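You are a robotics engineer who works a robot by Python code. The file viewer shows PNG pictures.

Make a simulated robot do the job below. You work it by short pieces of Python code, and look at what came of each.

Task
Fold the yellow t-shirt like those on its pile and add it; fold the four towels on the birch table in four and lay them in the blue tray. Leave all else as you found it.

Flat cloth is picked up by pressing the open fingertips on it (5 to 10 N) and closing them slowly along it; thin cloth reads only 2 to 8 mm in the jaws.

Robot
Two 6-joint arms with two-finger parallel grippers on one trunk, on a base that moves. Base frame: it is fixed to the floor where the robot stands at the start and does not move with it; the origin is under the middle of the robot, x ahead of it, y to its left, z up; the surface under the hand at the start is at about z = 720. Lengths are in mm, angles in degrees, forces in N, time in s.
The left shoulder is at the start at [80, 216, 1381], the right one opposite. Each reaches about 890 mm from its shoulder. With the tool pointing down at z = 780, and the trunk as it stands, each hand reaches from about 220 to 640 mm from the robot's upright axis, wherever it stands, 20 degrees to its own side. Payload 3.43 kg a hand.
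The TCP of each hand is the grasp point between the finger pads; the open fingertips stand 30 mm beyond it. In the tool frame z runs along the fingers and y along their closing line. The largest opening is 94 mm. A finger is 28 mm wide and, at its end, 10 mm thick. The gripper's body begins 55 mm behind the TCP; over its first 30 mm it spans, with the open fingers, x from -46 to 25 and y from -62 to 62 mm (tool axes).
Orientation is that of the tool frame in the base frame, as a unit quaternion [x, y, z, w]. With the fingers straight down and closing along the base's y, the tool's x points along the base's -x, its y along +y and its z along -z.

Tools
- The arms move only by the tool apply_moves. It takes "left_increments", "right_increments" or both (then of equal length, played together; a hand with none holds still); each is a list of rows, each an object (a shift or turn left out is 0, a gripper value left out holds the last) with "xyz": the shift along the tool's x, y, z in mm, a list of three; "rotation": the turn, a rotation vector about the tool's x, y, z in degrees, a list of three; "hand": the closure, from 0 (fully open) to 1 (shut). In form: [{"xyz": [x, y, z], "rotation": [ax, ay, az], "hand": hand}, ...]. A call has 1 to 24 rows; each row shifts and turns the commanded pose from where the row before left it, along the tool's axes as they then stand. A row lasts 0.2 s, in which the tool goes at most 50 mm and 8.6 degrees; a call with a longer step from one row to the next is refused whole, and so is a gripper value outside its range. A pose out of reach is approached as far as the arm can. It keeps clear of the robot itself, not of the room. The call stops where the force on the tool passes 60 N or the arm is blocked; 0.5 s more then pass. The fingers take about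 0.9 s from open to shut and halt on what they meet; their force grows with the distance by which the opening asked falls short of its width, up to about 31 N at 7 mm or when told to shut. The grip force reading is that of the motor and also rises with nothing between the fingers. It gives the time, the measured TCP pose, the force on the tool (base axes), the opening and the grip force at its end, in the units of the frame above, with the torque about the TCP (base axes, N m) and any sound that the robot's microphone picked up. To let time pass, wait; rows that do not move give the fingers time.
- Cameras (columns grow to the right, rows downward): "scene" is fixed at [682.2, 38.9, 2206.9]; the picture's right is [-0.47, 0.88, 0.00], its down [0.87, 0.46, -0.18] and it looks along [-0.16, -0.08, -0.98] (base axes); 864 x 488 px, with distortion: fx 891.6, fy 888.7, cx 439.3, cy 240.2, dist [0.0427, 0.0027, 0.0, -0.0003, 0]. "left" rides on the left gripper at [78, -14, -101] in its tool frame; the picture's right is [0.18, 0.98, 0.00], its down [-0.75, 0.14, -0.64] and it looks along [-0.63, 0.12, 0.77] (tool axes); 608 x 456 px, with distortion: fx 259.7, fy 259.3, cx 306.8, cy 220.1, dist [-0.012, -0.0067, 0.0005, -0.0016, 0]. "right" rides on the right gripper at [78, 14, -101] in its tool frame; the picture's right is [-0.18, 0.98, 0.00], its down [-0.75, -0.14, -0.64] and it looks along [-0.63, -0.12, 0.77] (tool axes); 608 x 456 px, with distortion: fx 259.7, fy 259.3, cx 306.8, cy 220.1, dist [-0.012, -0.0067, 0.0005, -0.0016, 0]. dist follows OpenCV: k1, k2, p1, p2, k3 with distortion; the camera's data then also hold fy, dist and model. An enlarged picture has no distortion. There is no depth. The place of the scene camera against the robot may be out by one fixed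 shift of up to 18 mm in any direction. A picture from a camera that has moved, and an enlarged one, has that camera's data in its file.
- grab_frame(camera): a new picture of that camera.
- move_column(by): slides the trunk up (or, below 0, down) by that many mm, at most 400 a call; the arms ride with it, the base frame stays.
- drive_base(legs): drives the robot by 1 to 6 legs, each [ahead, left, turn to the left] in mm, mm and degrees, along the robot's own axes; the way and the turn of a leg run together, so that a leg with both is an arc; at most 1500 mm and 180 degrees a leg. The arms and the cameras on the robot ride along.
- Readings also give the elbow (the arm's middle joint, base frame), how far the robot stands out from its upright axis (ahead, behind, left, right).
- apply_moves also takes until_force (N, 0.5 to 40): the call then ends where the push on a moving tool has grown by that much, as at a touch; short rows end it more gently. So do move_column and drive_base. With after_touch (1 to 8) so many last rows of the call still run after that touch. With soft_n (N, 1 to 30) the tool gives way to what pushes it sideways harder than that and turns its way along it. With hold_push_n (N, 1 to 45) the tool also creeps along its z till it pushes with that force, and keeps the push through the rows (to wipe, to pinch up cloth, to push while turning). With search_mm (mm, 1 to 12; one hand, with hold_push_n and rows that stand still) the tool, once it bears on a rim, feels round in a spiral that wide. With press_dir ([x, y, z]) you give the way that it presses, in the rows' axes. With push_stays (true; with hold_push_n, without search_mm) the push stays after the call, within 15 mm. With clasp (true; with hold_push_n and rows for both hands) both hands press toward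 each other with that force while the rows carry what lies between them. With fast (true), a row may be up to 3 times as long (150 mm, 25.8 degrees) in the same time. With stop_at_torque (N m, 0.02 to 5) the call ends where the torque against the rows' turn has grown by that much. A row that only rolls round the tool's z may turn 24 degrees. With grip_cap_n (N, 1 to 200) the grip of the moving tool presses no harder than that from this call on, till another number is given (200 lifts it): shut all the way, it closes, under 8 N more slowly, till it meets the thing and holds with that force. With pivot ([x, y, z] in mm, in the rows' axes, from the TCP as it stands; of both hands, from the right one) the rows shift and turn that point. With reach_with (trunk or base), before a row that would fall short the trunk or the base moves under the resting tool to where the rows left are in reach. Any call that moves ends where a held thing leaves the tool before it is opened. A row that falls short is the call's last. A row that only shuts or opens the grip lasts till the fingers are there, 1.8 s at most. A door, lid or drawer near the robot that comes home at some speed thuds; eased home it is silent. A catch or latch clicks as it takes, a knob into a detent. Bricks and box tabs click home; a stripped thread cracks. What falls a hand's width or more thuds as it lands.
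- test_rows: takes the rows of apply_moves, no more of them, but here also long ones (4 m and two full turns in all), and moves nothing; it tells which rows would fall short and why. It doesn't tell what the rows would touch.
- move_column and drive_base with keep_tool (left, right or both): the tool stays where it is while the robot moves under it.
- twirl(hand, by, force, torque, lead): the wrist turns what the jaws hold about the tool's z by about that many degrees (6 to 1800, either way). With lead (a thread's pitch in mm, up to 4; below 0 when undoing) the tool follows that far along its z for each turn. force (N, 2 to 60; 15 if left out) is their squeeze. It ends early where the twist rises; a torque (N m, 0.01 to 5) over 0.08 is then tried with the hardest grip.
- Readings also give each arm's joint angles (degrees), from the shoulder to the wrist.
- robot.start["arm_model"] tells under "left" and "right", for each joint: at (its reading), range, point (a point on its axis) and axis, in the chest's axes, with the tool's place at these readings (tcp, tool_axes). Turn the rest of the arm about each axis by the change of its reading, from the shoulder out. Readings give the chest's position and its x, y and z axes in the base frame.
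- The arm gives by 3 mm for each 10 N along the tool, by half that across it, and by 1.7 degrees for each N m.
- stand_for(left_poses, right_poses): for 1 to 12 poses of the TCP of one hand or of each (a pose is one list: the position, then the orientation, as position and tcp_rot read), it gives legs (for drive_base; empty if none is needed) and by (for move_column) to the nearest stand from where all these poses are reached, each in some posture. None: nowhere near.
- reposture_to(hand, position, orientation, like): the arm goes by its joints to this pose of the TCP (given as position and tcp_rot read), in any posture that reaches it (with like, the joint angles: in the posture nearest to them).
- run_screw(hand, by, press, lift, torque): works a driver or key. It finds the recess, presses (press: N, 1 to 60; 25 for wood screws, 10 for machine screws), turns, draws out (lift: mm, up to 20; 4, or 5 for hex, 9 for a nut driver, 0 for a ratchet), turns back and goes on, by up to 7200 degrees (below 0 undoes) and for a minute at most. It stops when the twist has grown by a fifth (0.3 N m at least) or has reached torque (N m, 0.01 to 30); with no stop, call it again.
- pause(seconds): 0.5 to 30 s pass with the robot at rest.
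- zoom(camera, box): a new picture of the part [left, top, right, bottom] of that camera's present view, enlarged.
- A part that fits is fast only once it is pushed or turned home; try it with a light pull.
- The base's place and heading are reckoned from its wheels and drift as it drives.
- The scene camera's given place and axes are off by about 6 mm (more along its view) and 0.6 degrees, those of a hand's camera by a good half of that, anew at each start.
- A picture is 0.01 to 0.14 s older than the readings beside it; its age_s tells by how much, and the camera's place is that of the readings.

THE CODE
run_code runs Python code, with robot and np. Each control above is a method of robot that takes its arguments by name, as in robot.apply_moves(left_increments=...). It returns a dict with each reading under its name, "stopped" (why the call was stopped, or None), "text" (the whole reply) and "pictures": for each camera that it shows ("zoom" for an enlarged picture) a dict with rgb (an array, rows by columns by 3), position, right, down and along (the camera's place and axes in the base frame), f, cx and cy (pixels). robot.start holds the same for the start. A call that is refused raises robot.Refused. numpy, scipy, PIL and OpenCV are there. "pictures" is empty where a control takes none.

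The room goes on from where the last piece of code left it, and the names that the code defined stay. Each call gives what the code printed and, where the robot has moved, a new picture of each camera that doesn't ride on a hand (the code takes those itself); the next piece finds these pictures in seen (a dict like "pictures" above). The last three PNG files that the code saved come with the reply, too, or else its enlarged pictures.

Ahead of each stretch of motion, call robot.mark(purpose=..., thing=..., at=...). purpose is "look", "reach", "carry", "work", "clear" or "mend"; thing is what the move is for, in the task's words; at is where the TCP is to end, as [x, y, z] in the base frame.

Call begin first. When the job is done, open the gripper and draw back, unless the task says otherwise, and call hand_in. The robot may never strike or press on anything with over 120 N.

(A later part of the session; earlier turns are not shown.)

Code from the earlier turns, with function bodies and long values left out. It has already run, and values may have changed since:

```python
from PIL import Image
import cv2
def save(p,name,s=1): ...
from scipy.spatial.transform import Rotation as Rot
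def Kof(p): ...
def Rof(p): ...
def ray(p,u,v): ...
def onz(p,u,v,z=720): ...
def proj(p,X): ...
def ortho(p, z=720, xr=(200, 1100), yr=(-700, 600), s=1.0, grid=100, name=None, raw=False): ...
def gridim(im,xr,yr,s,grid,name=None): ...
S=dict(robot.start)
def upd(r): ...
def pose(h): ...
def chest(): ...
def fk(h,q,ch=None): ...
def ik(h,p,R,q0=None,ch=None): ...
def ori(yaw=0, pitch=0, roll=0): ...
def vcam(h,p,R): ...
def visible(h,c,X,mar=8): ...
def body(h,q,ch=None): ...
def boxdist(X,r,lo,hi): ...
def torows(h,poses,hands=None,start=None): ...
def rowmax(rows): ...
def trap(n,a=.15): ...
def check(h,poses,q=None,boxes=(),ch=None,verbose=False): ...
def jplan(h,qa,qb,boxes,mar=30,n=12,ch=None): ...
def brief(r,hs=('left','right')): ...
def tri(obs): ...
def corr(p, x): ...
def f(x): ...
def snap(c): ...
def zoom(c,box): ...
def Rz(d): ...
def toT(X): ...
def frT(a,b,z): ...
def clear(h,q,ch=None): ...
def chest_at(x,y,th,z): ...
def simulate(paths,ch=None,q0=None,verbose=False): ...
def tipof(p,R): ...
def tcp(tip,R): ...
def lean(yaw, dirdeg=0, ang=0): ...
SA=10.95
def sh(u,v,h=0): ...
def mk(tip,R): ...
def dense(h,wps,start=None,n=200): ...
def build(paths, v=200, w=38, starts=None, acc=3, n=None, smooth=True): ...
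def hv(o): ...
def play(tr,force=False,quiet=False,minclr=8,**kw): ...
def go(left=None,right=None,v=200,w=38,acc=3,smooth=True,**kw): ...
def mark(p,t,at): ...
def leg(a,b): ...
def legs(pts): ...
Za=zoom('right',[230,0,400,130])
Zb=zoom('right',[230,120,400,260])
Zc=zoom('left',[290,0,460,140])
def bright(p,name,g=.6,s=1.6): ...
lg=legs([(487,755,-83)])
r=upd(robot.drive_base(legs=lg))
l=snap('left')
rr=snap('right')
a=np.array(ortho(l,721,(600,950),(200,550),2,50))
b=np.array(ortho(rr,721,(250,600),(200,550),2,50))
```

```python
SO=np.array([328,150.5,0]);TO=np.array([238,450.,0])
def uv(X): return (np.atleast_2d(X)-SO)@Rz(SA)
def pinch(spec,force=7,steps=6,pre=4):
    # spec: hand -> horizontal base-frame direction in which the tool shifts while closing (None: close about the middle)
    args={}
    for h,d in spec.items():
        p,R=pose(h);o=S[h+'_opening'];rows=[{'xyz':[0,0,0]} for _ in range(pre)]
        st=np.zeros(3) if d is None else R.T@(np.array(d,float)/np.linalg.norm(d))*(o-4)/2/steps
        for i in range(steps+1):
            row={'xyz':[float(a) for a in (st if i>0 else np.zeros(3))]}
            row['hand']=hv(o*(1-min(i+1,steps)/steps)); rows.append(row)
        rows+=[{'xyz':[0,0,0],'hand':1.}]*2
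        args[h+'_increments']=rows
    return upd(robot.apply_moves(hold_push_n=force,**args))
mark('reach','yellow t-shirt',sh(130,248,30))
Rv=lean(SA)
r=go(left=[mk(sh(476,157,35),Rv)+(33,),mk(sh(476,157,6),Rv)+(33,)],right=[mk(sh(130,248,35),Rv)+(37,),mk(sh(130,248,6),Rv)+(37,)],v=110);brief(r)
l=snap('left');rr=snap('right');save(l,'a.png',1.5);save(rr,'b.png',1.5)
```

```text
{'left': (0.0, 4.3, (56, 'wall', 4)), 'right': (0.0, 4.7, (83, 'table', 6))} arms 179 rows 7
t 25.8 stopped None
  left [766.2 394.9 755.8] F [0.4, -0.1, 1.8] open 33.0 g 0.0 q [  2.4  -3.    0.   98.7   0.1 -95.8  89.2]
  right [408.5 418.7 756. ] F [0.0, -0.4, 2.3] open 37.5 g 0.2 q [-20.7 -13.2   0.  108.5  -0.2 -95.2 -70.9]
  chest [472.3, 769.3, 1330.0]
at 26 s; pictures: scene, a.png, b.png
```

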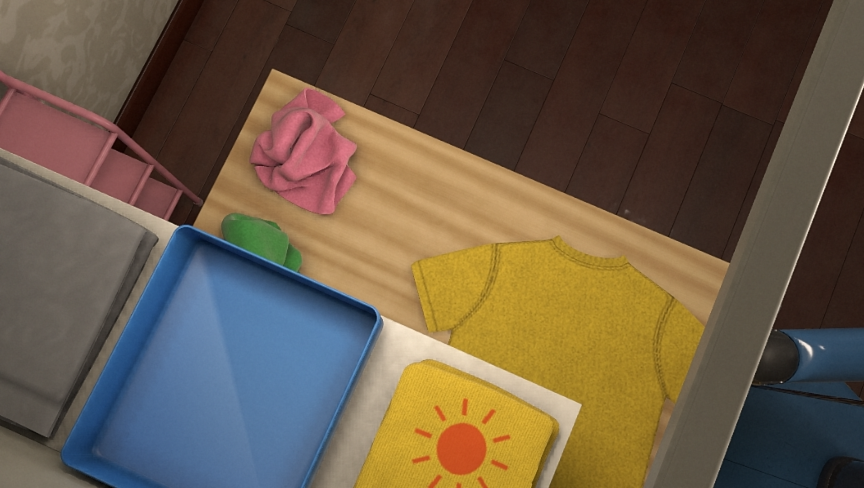

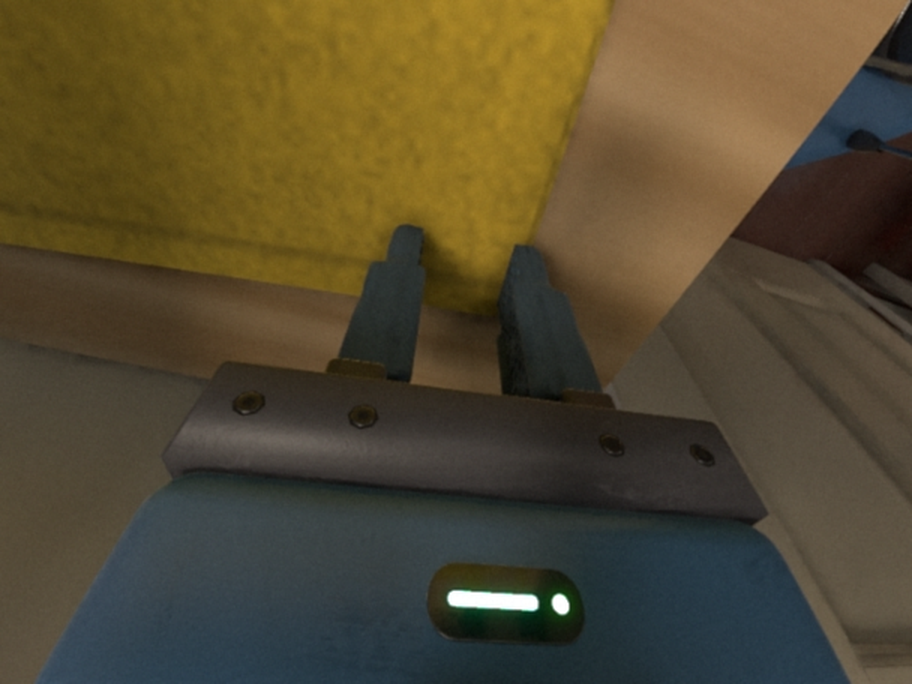

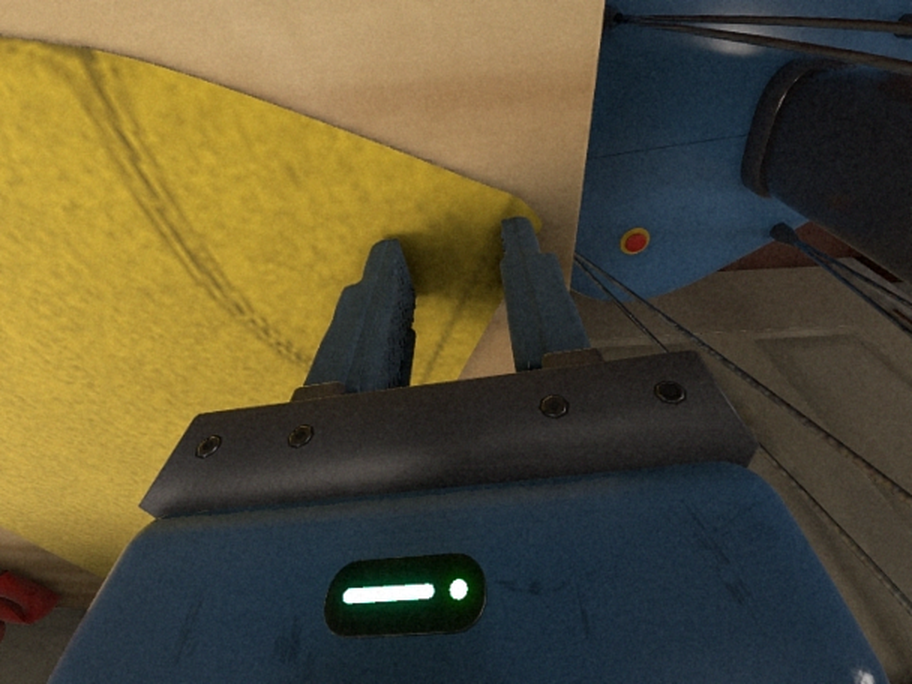

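```python
U=Rz(SA)[:,0];V=Rz(SA)[:,1]
r=pinch({'left':-V,'right':-V},pre=5);print(r['text'])
def pics(hs=('left','right'),s=1.5):
    out={}
    for h,n in zip(hs,'abc'):
        out[h]=snap(h);save(out[h],n+'.png',s)
    return out
C=pics()
for h in('left','right'): print(uv(tipof(*pose(h))))
```

```text
t: 29.2
left_position: [767.9, 381.7, 752.8]
left_tcp_rot: [-0.096, 0.995, 0.001, -0.001]
left_contact_force: [-0.5, 1.5, 7.3]
left_mean force: [-0.44, 1.47, 7.25]
left_wrist_torque: [-0.02, -0.08, -0.04]
left_opening: 5.0
left_gripper_force: 7.4
left_joint angles: [2.3, -0.7, 0.0, 95.6, 0.1, -95.1, 89.4]
left_elbow: [704.0, 694.0, 967.0]
right_position: [411.9, 403.4, 752.7]
right_tcp_rot: [-0.095, 0.995, 0.002, 0.0]
right_contact_force: [-1.5, 2.9, 5.4]
right_mean force: [-1.5, 3.08, 5.63]
right_wrist_torque: [-0.2, 0.05, -0.06]
right_opening: 5.3
right_gripper_force: 4.7
right_joint angles: [-19.6, -10.5, 0.0, 105.4, 0.0, -95.2, -72.0]
right_elbow: [258.0, 682.0, 967.0]
left joints allow a turn about the tool's z of: [260.0, -80.0]
right joints allow a turn about the tool's z of: [240.0, -100.0]
trunk travel left (down, up): [-662.0, 178.0]
robot x, y, heading: [472.7, 768.2, -80.7]
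stands out: [480.0, 380.0, 340.0, 370.0]
chest position: [471.8, 770.9, 1330.0]
chest axes: [[0.1615, -0.9869, 0.0011], [0.9869, 0.1615, 0.0002], [-0.0003, 0.001, 1.0]]
stops so far: 1
[[475.8 143.5 722.8]]
[[130.4 232.5 722.7]]
at 29 s; pictures: scene, a.png, b.png
```

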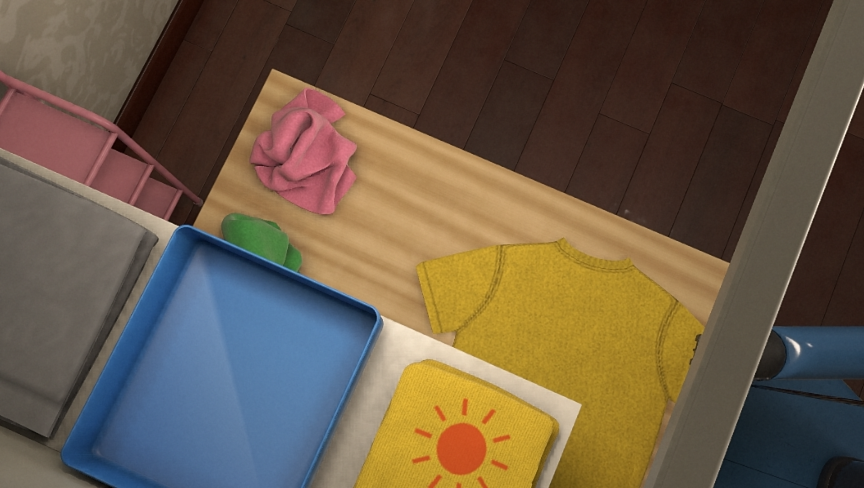

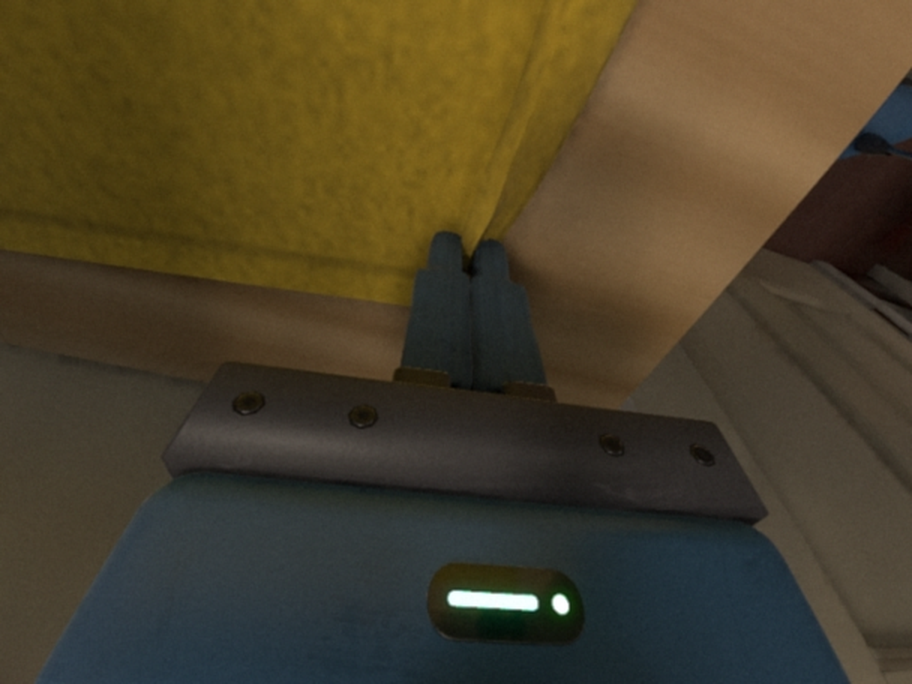

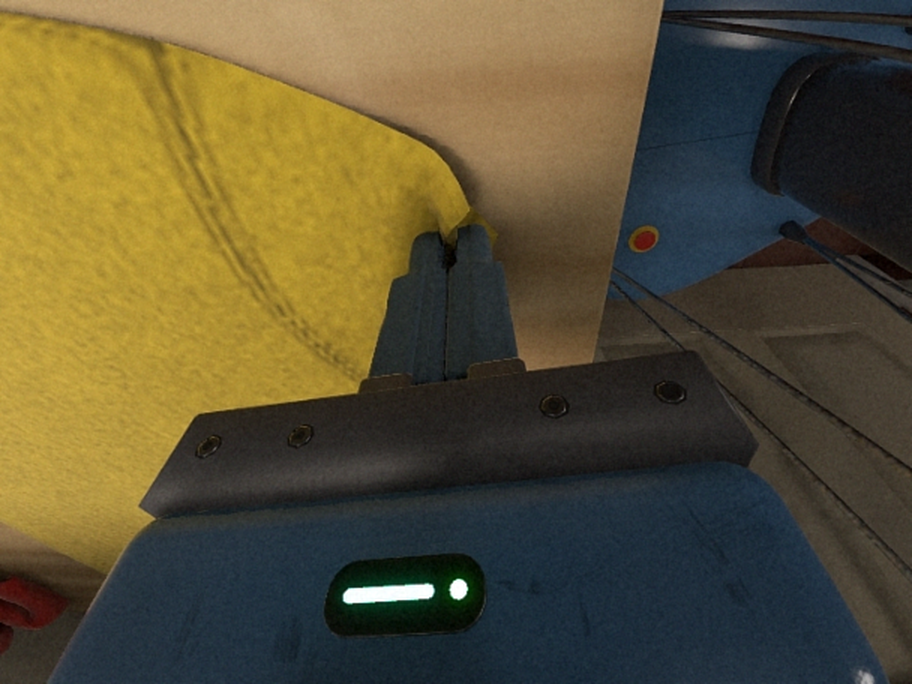

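```python
SO=SO+7.5*V
def arc(u,v0,v1,h1,hs,Rf,ths=(20,45,70,95,120,145,165,180),h0=3):
    c=(v0+v1)/2;r=(v0-v1)/2;out=[]
    for t in ths:
        a=np.radians(t);out.append(mk(sh(u,c+r*np.cos(a),h0+(h1-h0)*t/180+hs*abs(r)*np.sin(a)),Rf(t)))
    return out
ramp=lambda t,a,b:float(np.clip((t-a)/(b-a),0,1))
pl=arc(476,136,60,14,.9,lambda t:lean(SA,SA+90,24*ramp(t,60,175)))
pr=arc(130,225,-29,14,.8,lambda t:lean(SA,SA+90,6*ramp(t,120,175)))
mark('work','yellow t-shirt',pr[-1][0])
r=go(left=pl,right=pr,v=130,w=25);brief(r)
C=pics()
```

```text
{'left': (0.0, 7.3, (38, 'wall', 14)), 'right': (0.0, 11.8, (84, 'table', 15))} arms 176 rows 16
t 32.8 stopped None
  left [784.9 294.7 759.3] F [0.7, -0.1, 1.7] open 4.8 g 6.4 q [   1.9   30.2    0.    50.5   -0.4 -104.3   89.7]
  right [461.2 149.8 762.7] F [0.6, -0.2, 2.5] open 5.0 g 4.4 q [-10.9  39.5   0.   37.5   0.8 -82.7 -80.9]
  chest [472.1, 769.5, 1330.0]
at 33 s; pictures: scene, a.png, b.png
```

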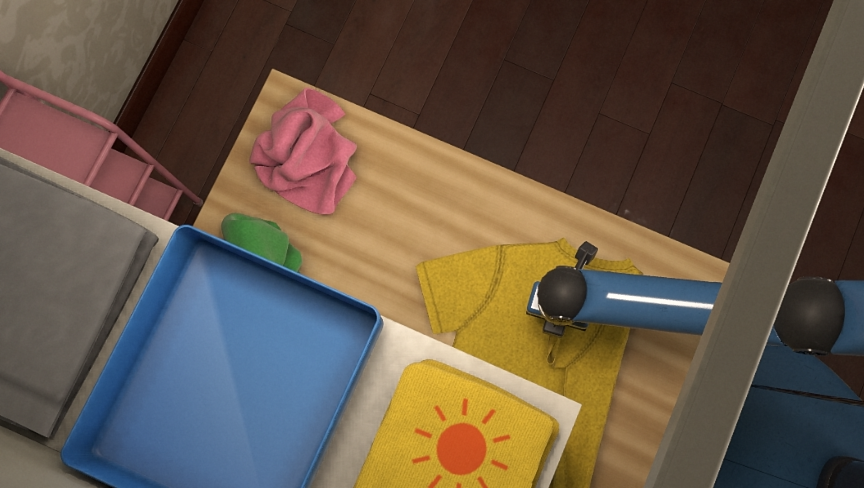

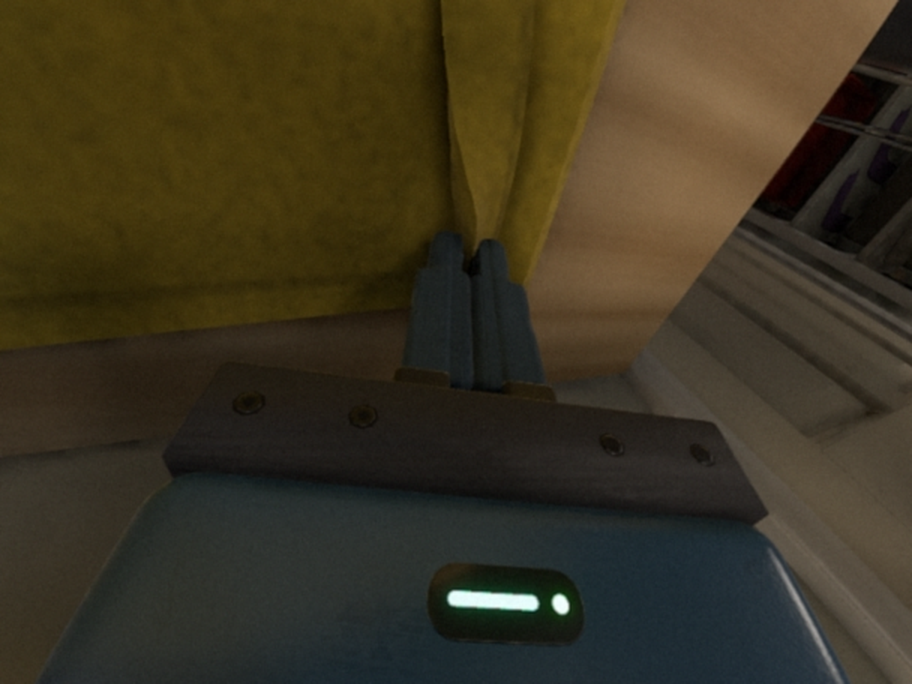

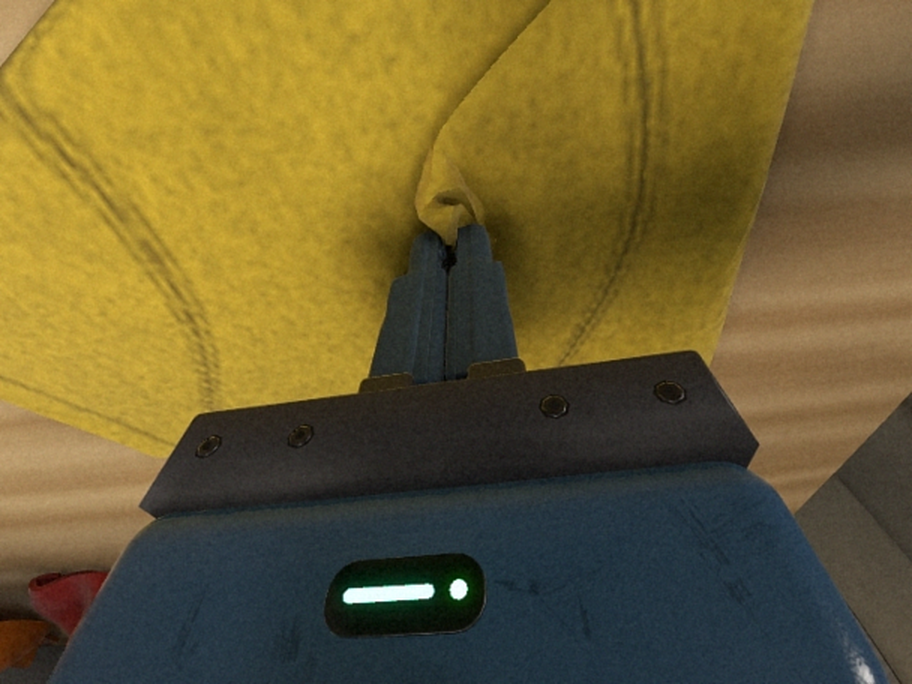

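```python
def ortho_f(p,O,ang,z,ur,vr,s=1.5,grid=50,g=1.):
    W=int((vr[1]-vr[0])*s);H=int((ur[1]-ur[0])*s)
    Vv,Uu=np.meshgrid(vr[1]-(np.arange(W)+.5)/s,ur[1]-(np.arange(H)+.5)/s)
    X=np.c_[Uu.ravel(),Vv.ravel(),np.full(Uu.size,z)]@Rz(ang).T+np.array([O[0],O[1],0])
    q=np.nan_to_num(proj(p,X),nan=-10).astype(np.float32)
    im=cv2.remap(p['rgb'],q[:,0].reshape(H,W),q[:,1].reshape(H,W),cv2.INTER_CUBIC)
    if g!=1: im=(255*(im/255.)**g).astype(np.uint8)
    return np.array(gridim(im,ur,vr,s,grid))
DR=np.array([-5,-10,0.])   # told = true + DR
def scene(box=None):
    p=snap('scene') if box is None else zoom('scene',box)
    p['position']=p['position']+DR;return p
zs=scene([400,215,720,488]);save(zs,'a.png',1.5)
ims=[ortho_f(p,SO,SA,725,(-40,540),(-300,200),1.2,g=.8) for p in(zs,C['left'],C['right'])]
Image.fromarray(np.hstack(ims)).save('b.png')
```

```text
at 33 s; pictures: a.png, b.png
```

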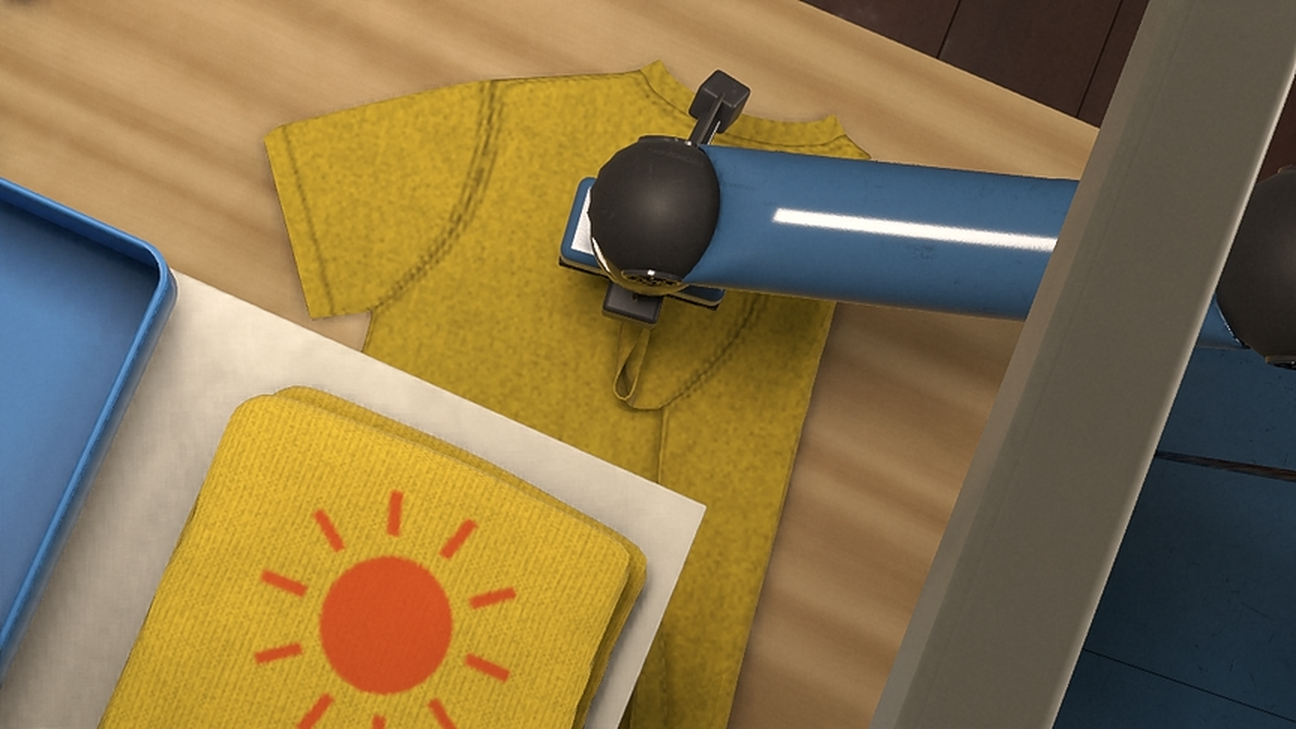

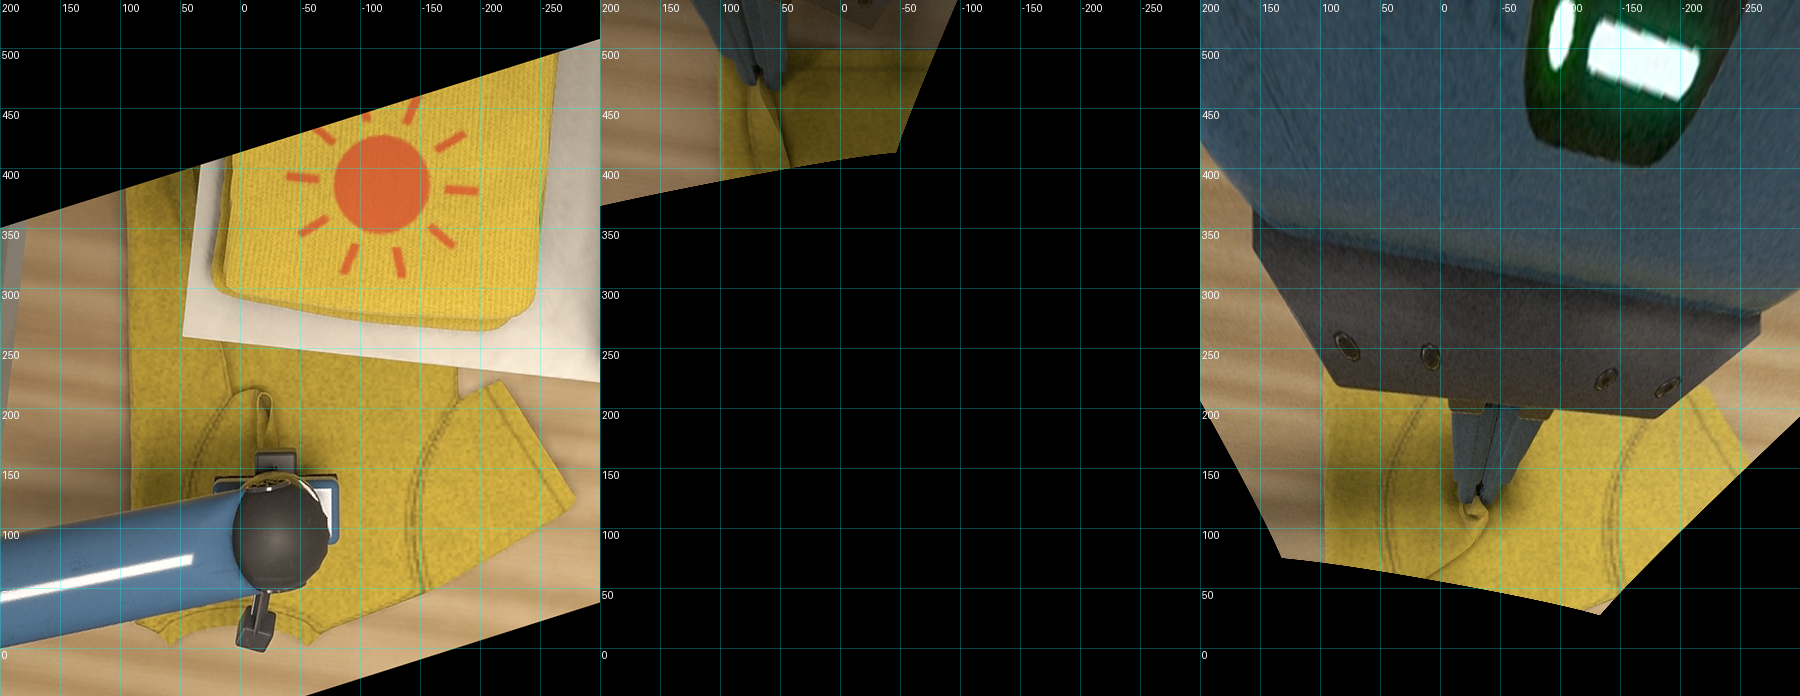

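```python
mark('clear','yellow t-shirt',sh(135,-150,90))
Rl=lean(SA,SA+90,24);Rr=lean(SA,SA+90,6)
pl=[mk(sh(476,54,12),Rl)+(0,),mk(sh(476,42,12),Rl)+(33,),mk(sh(476,12,13),lean(SA,SA+90,8))+(33,),mk(sh(476,-60,50),lean(SA,SA-90,25))+(33,)]
pr=[mk(sh(130,-29,13),Rr)+(0,),mk(sh(130,-43,13),lean(SA,SA+90,2))+(40,),mk(sh(130,-80,15),lean(SA,SA-90,10))+(40,),mk(sh(135,-150,60),lean(SA-30,SA-80,30))+(45,)]
tr=build({'left':pl,'right':pr},v=70,w=28)
r=play(tr);brief(r)
C=pics()
zs=scene([400,215,720,488]);save(zs,'c.png',1.5)
```

```text
{'left': (0.0, 7.3, (37, 'wall', 2)), 'right': (0.0, 4.4, (77, 'table', 6))} arms 169 rows 13
t 36.0 stopped None
  left [803.5 201.6 796.2] F [0.7, -0.4, 2.0] open 32.8 g 0.2 q [  2.2  14.8   0.   80.7   0.2 -70.6  89.5]
  right [482.1  50.2 804.8] F [-0.1, 1.1, 0.5] open 45.1 g 0.0 q [ -9.4  32.2   0.   53.6   1.6 -56.  -53. ]
  chest [472.4, 769.0, 1330.0]
at 36 s; pictures: scene, a.png, b.png, c.png
```

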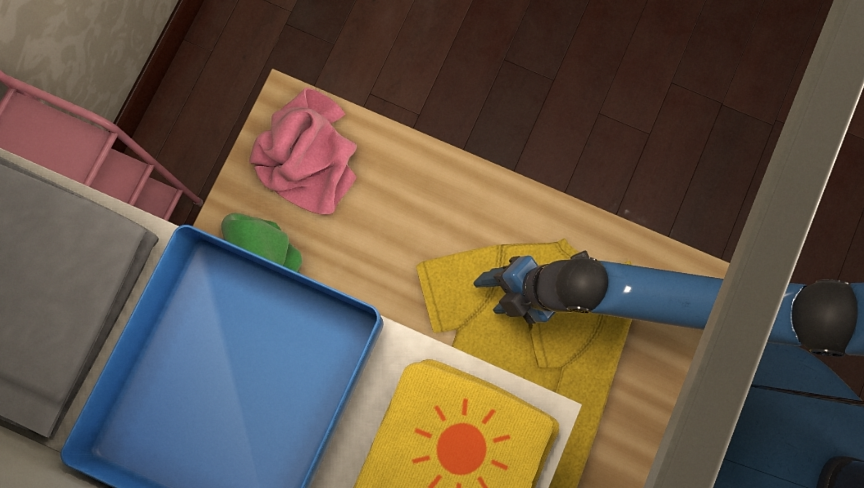

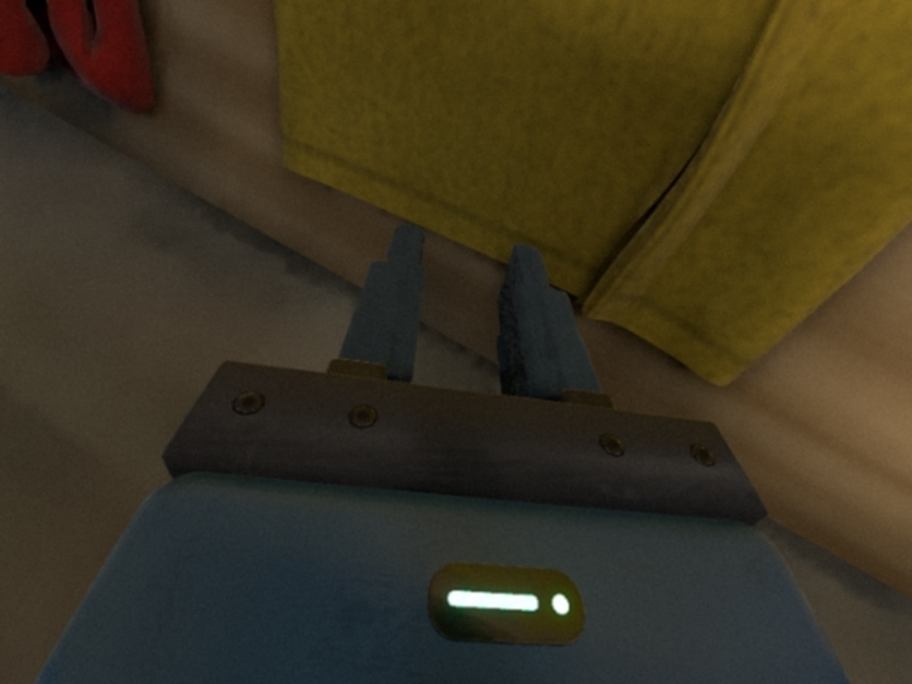

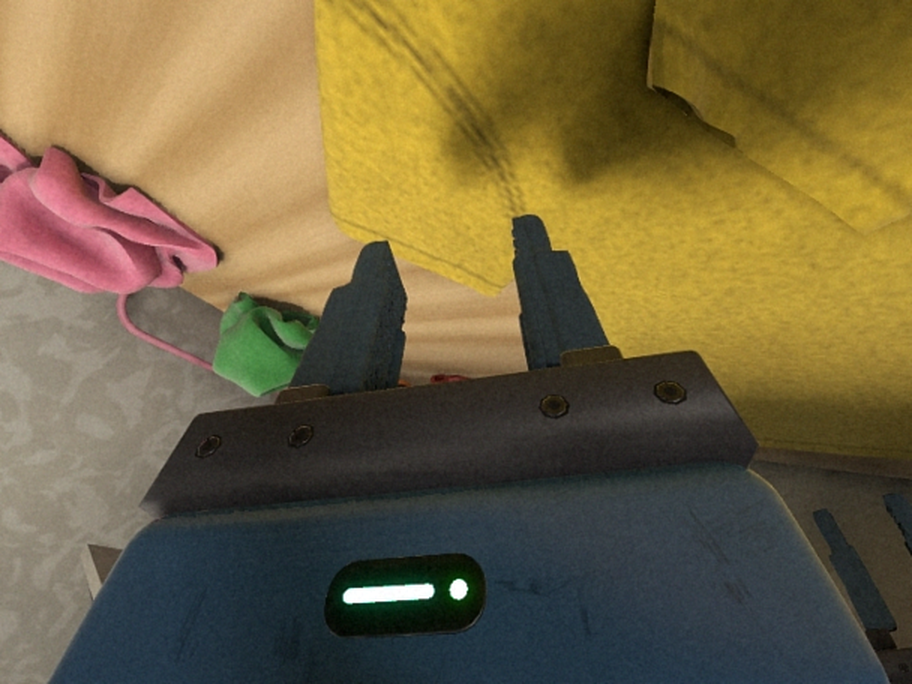

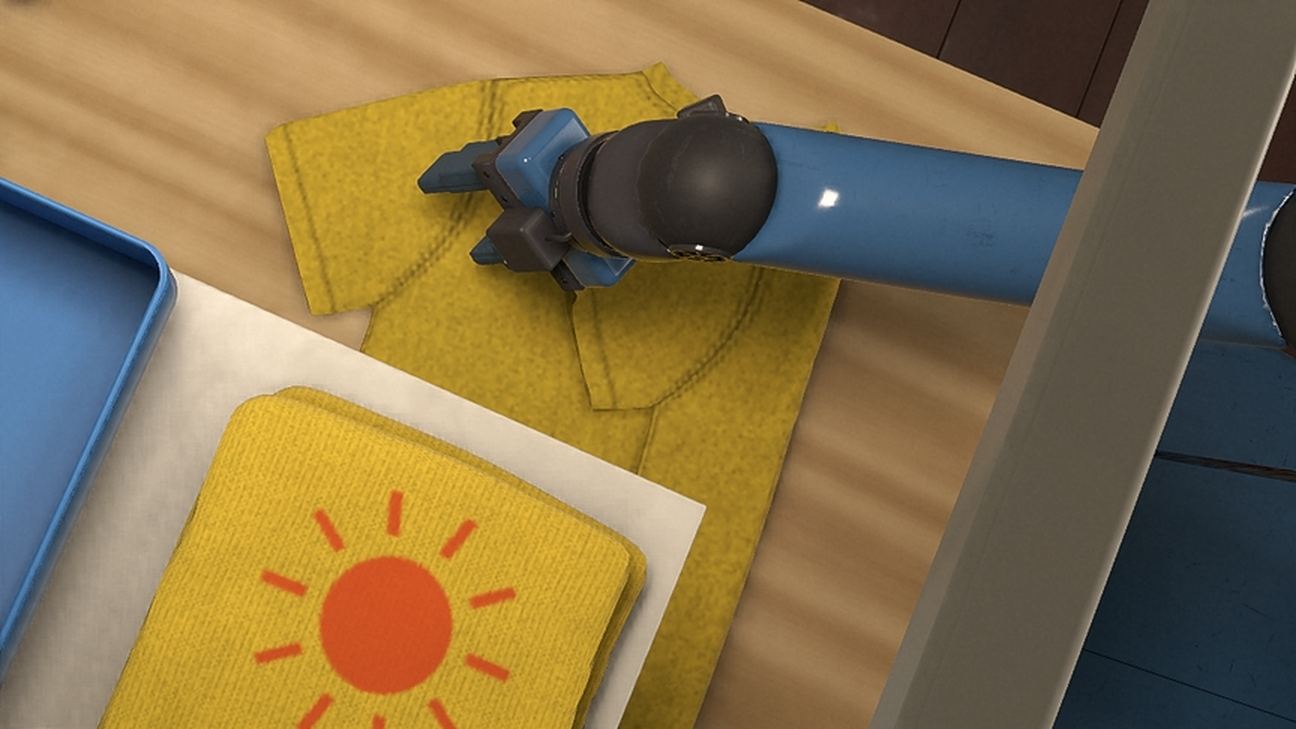

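```python
ims=[ortho_f(p,SO,SA,723,(-40,540),(-320,160),1.3,g=.7) for p in(zs,C['left'],C['right'])]
Image.fromarray(np.hstack(ims)).save('b.png')
print('hemR',uv(onz(C['left'],284/1.5,167/1.5,722.5)),'hem fold',uv(onz(C['left'],725/1.5,386/1.5,724)),'flap',uv(onz(C['left'],581/1.5,313/1.5,726)))
print('sleeve',uv(onz(C['right'],331/1.5,222/1.5,722.5)),uv(onz(C['right'],495/1.5,296/1.5,722.5)))
```

```text
hemR [[ 488.3 -190.4  722.5]] hem fold [[510.4  62.9 724. ]] flap [[502.2  -9.6 726. ]]
sleeve [[ 114.3 -280.4  722.5]] [[ 221.  -221.6  722.5]]
at 36 s; pictures: b.png
```

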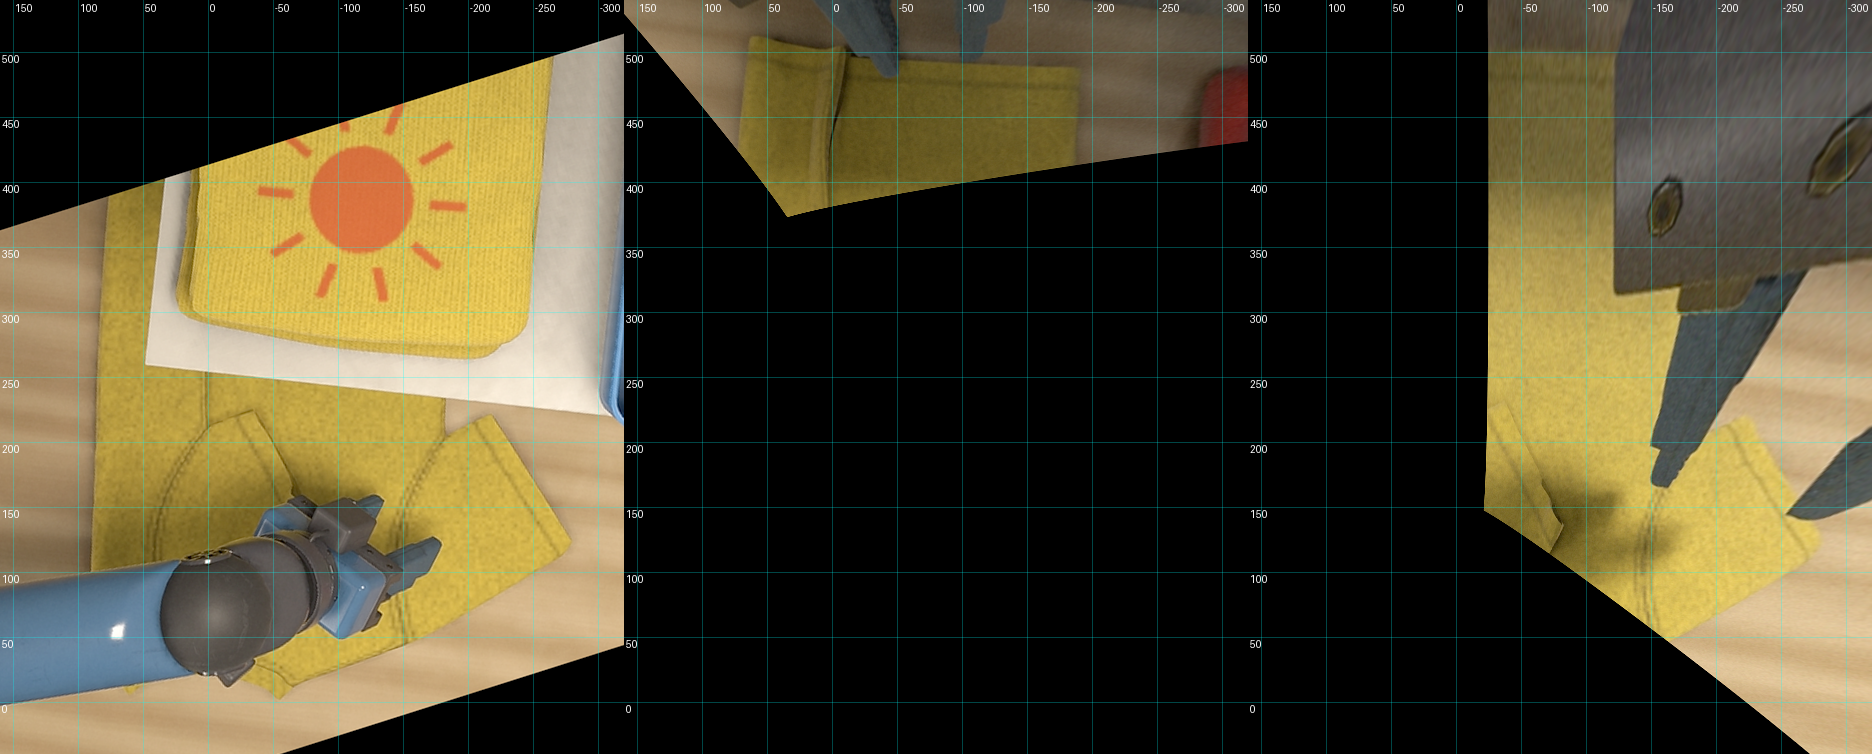

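```python
ch=(chest()[0]*[1,1,0]+[0,0,1085],chest()[1])
for z in (1250,1170,1085):
    print(z,simulate({h:[pose(h)] for h in('left','right')},(chest()[0]*[1,1,0]+[0,0,z],chest()[1]),verbose=True)[1])
Rs=lean(SA-61,SA-61,38)
print(Rs[:,1]@Rz(SA),Rs[:,2]@Rz(SA))
Rh=lean(SA)
pl=[mk(sh(465,-167,30),Rh),mk(sh(465,-167,3),Rh)]+arc(465,-153,-67,14,.9,lambda t:lean(SA,SA-90,35*ramp(t,30,175)))
pr=[mk(sh(134,-255,40),Rs),mk(sh(134,-255,12),Rs)]+arc(134,-255,40,22,.75,lambda t:Rs,h0=12)
print(simulate({'left':pl,'right':pr},ch,verbose=True)[:2])
```

```text
left 0 [803.5 201.6 796.2] [  2.2  16.    0.   93.2   0.1 -84.3  89.6] 0.0 wall 40
right 0 [482.1  50.2 804.8] [ -9.4  31.3   0.   69.5   1.4 -70.9 -52.5] 0.0 table 93
1250 170
left 0 [803.5 201.6 796.2] [  2.1  20.2   0.  102.3   0.1 -97.5  89.7] 0.0 wall 40
right 0 [482.1  50.2 804.8] [ -9.4  33.9   0.   79.6   1.3 -83.7 -52.2] 0.0 table 93
1170 170
left 0 [803.5 201.6 796.2] [   2.1   27.4    0.   108.4    0.2 -110.8   89.7] 0.0 table 17
right 0 [482.1  50.2 804.8] [ -9.4  39.4   0.   86.1   1.3 -95.6 -51.9] 0.0 table 54
1085 170
[ 0.9  0.5 -0. ] [ 0.3 -0.5 -0.8]
left 0 [814.8  82.2 780. ] [   1.    61.6    0.    42.2    0.  -103.8   90.7] 0.0 wall 32
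right 0 [494.7 -52.9 783.6] [ -3.7  53.    0.   52.3  17.1 -71.3 -27.5] 0.0 table 74
left 1 [814.8  82.2 753. ] [  1.   60.8   0.   39.    0.  -99.8  90.7] 0.0 wall 32
right 1 [494.7 -52.9 755.6] [ -3.7  52.2   0.   48.9  17.6 -67.2 -28.8] 0.0 table 46
left 2 [811.7  98.5 767.5] [   1.    56.4    0.    50.5    0.  -106.9   90.7] 0.0 wall 34
right 2 [493.  -44.1 794.6] [ -3.7  51.4   0.   57.5  16.8 -74.7 -26.3] 0.0 table 85
left 3 [809.4 110.2 783.1] [   1.    51.8    0.    62.6   -0.  -110.8   90.7] 0.0 wall 36
right 3 [486.5 -10.5 836.4] [ -3.9  47.6   0.   73.   16.1 -85.9 -22.9] 0.0 table 93
left 4 [805.8 128.7 793.2] [   0.9   45.3    0.    77.    -0.1 -112.7   90.7] 0.0 shelf 40
right 4 [476.3  42.4 863.5] [ -4.1  42.    0.   90.   16.1 -96.7 -19.6] 0.0 table 65
left 5 [801.8 149.8 796.2] [   0.8   39.     0.    89.2   -0.2 -112.4   90.7] 0.0 shelf 41
right 5 [464.3 104.6 871.1] [  -4.4   35.     0.   105.8   16.4 -105.2  -16.8] 0.0 table 35
left 6 [797.8 170.2 791.7] [   0.8   32.5    0.    99.1   -0.3 -109.8   90.7] 0.0 table 25
right 6 [452.7 164.3 858.1] [  -4.8   26.9    0.   118.7   16.5 -109.7  -15.1] 0.0 table 4
left 7 [794.7 186.5 780.6] [   0.7   26.     0.   106.3   -0.5 -104.5   90.7] 0.0 table 14
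right 7 [443.7 210.6 827.1] [  -5.3   17.7    0.   126.9   16.2 -108.7  -15.2] 0.0 table 5
left 8 [793.  194.8 768.4] [  0.7  21.1   0.  110.   -0.5 -98.5  90.8] 0.0 table 10
right 8 [439.6 231.8 793.4] [  -5.5   10.9    0.   128.9   15.7 -104.   -16.4] 0.0 table 9
left 9 [792.6 197.3 758.6] [  0.6  18.5   0.  111.   -0.6 -94.5  90.8] 0.0 table 6
right 9 [438.7 236.7 765.6] [ -5.5   7.1   0.  127.6  15.3 -99.1 -17.8] 0.0 table 6
({'left': {'err': np.float64(0.0), 'dq': np.float64(46.8), 'clr': (6, 'table', 9)}, 'right': {'err': np.float64(0.0), 'dq': np.float64(25.5), 'clr': (4, 'table', 6)}}, 162)
at 36 s; pictures: none, as the robot has not moved
```

```python
Rh=lean(SA-20,SA-20,25)
def rotv(R,dirdeg,ang):
    d=np.radians(dirdeg); return Rot.from_rotvec(np.array([np.sin(d),-np.cos(d),0])*np.radians(ang)).as_matrix()@R
for z in (1150,1165):
    ch=(chest()[0]*[1,1,0]+[0,0,z],chest()[1])
    pl=[mk(sh(477,-171,30),Rh),mk(sh(477,-171,8),Rh)]+arc(480,-158,-68,17,.9,lambda t:rotv(lean(SA-20*(1-t/180),SA-20*(1-t/180),25-15*t/180),SA-90,35*ramp(t,30,175)),h0=8)
    pr=[mk(sh(134,-255,40),Rs),mk(sh(134,-255,12),Rs)]+arc(134,-255,40,22,.75,lambda t:Rs,h0=12)
    print(simulate({'left':pl,'right':pr},ch,verbose=z==1150)[:2])
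```

```text
left 0 [814.9  82.6 777.2] [ -6.4  52.5   0.   44.8 -24.4 -91.7  76.1] 0.0 wall 54
right 0 [494.7 -52.9 783.6] [ -3.7  52.    0.   42.7  18.6 -61.1 -31. ] 0.0 table 74
left 1 [814.9  82.6 755.2] [ -6.4  52.7   0.   40.6 -24.4 -88.   77.8] 0.0 wall 54
right 1 [494.7 -52.9 755.6] [ -3.7  52.8   0.   36.1  19.7 -55.6 -33.3] 0.0 table 46
left 2 [815.5  98.  770.4] [ -5.9  49.4   0.   50.1 -23.  -94.7  76.9] 0.0 wall 54
right 2 [493.  -44.1 794.6] [ -3.7  49.5   0.   49.6  17.9 -65.3 -29.5] 0.0 table 85
left 3 [814.2 109.4 786.6] [ -5.5  45.6   0.   60.6 -21.8 -98.9  78. ] 0.0 wall 58
right 3 [486.5 -10.5 836.4] [ -3.9  43.5   0.   68.5  16.5 -77.7 -25.3] 0.0 table 126
left 4 [811.5 127.8 797.1] [  -5.2   39.5    0.    73.7  -20.6 -101.    80.1] 0.0 shelf 49
right 4 [476.3  42.4 863.5] [ -4.1  36.5   0.   86.9  16.  -88.5 -21.9] 0.0 table 106
left 5 [808.3 149.3 800.3] [  -4.9   33.4    0.    85.   -19.2 -101.2   82.9] 0.0 shelf 49
right 5 [464.3 104.6 871.1] [ -4.4  28.5   0.  103.1  15.9 -96.3 -19.4] 0.0 table 74
left 6 [805.3 170.1 795.7] [ -4.5  27.2   0.   94.  -17.5 -98.9  86.3] 0.0 shelf 61
right 6 [452.7 164.3 858.1] [ -4.8  19.6   0.  115.5  15.8 -99.6 -18.2] 0.0 table 57
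left 7 [803.1 186.8 784.1] [ -4.   21.1   0.  100.4 -15.6 -93.9  90.1] 0.0 table 63
right 7 [443.7 210.6 827.1] [ -5.3  10.3   0.  122.4  15.4 -97.3 -18.5] 0.0 table 59
left 8 [802.3 195.4 771.4] [ -3.4  16.6   0.  103.4 -14.  -88.1  93.2] 0.0 table 51
right 8 [439.6 231.8 793.4] [ -5.5   4.2   0.  123.2  15.2 -92.1 -19.8] 0.0 table 56
left 9 [802.4 197.9 761.2] [ -2.9  14.4   0.  103.9 -12.6 -84.2  95.1] 0.0 table 38
right 9 [438.7 236.7 765.6] [ -5.5   1.3   0.  121.1  15.2 -87.1 -21. ] 0.0 table 51
({'left': {'err': np.float64(0.0), 'dq': np.float64(37.7), 'clr': (38, 'table', 9)}, 'right': {'err': np.float64(0.0), 'dq': np.float64(22.0), 'clr': (46, 'table', 1)}}, 135)
({'left': {'err': np.float64(0.0), 'dq': np.float64(38.6), 'clr': (38, 'table', 9)}, 'right': {'err': np.float64(0.0), 'dq': np.float64(20.9), 'clr': (46, 'table', 1)}}, 135)
at 36 s; pictures: none, as the robot has not moved
```

```python
mark('reach','yellow t-shirt',tcp(sh(134,-255,12),Rs))
r=upd(robot.move_column(by=-180,keep_tool='both'));brief(r)
r=go(left=[mk(sh(477,-160,32),Rh)+(33,),mk(sh(477,-171,12),Rh)+(33,)],right=[mk(sh(134,-245,38),Rs)+(42,),mk(sh(134,-255,15),Rs)+(42,)],v=110);brief(r)
C=pics()
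```

```text
t 39.1 stopped None
  left [803.6 201.  796.6] F [-0.2, -0.4, 1.9] open 32.8 g 0.0 q [   2.2   21.9    0.   104.     0.2 -101.    89.6]
  right [481.8  50.2 805.9] F [-0.8, 0.7, 1.4] open 45.1 g 0.0 q [ -9.4  35.    0.   81.8   1.4 -87.  -52.1]
  chest [472.3, 769.0, 1149.4]
{'left': (0.0, 11.0, (41, 'wall', 0)), 'right': (0.0, 6.4, (49, 'table', 8))} arms 143 rows 9
t 41.3 stopped None
  left [814.2  82.3 758.1] F [-1.1, 1.5, 1.6] open 32.8 g 0.2 q [ -6.4  52.8   0.   41.1 -24.2 -88.7  77.5]
  right [494.4 -53.1 758.1] F [-0.5, 0.6, 0.4] open 42.0 g 0.0 q [ -3.7  52.3   0.   37.5  19.6 -56.2 -32.9]
  chest [472.2, 769.0, 1149.6]
at 41 s; pictures: scene, a.png, b.png
```

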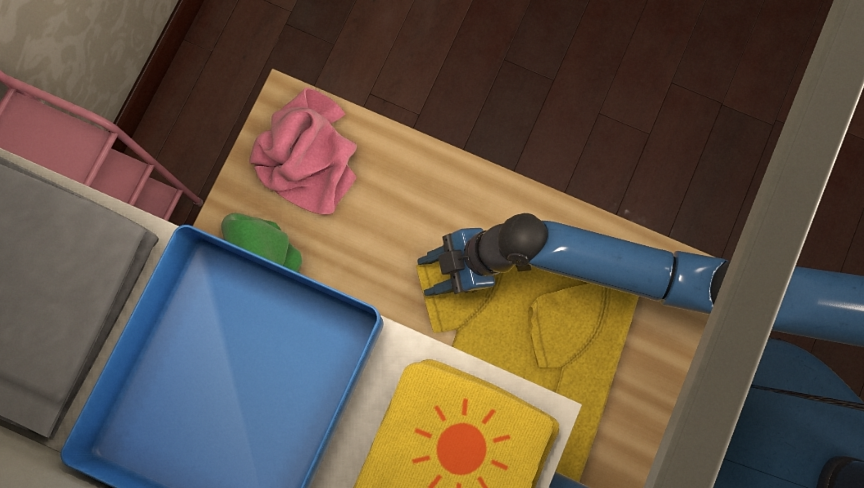

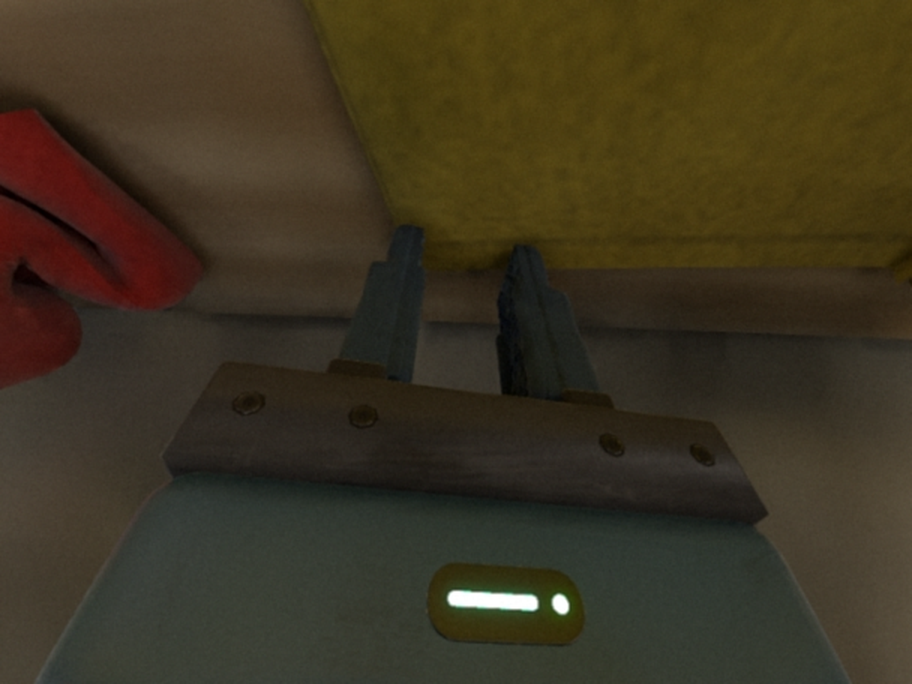

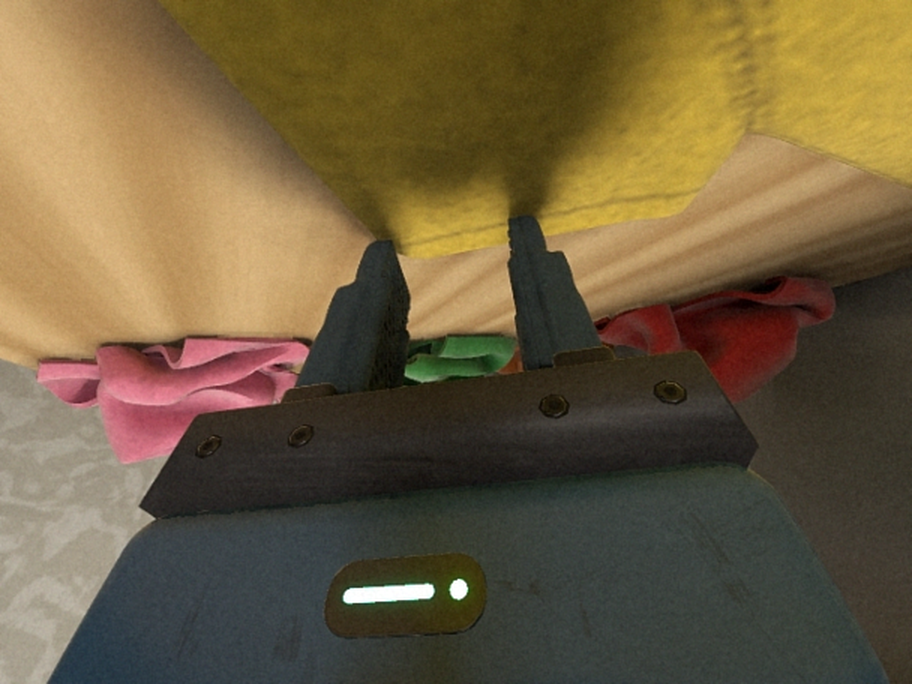

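```python
def pinch(spec,force=7,steps=6,pre=4,**kw):
    args={}
    for h,d in spec.items():
        p,R=pose(h);o=S[h+'_opening'];rows=[{'xyz':[0,0,0]} for _ in range(pre)]
        st=np.zeros(3) if d is None else R.T@(np.array(d,float)/np.linalg.norm(d))*(o-5)/2/steps
        for i in range(steps):
            rows.append({'xyz':[float(a) for a in st],'hand':hv(o*(1-(i+1)/steps))})
        rows+=[{'xyz':[0,0,0],'hand':1.}]*2
        args[h+'_increments']=rows
    return upd(robot.apply_moves(hold_push_n=force,**args,**kw))
r=pinch({'left':Rh[:,1],'right':None},pre=5);brief(r)
C=pics()
for h in('left','right'): print(uv(tipof(*pose(h))))
```

```text
t 44.5 stopped None
  left [818.4  95.6 755.9] F [-1.5, -1.5, 6.7] open 2.5 g 10.7 q [ -6.   48.9   0.   47.9 -24.3 -90.9  75.8]
  right [498.8 -57.5 754.3] F [-1.0, 0.4, 7.9] open 5.0 g 5.5 q [ -4.   55.4   0.   30.3  20.5 -52.4 -34.4]
  chest [471.8, 770.7, 1149.6]
[[ 482.9 -159.   728.7]]
[[ 137.2 -260.4  730.8]]
at 45 s; pictures: scene, a.png, b.png
```

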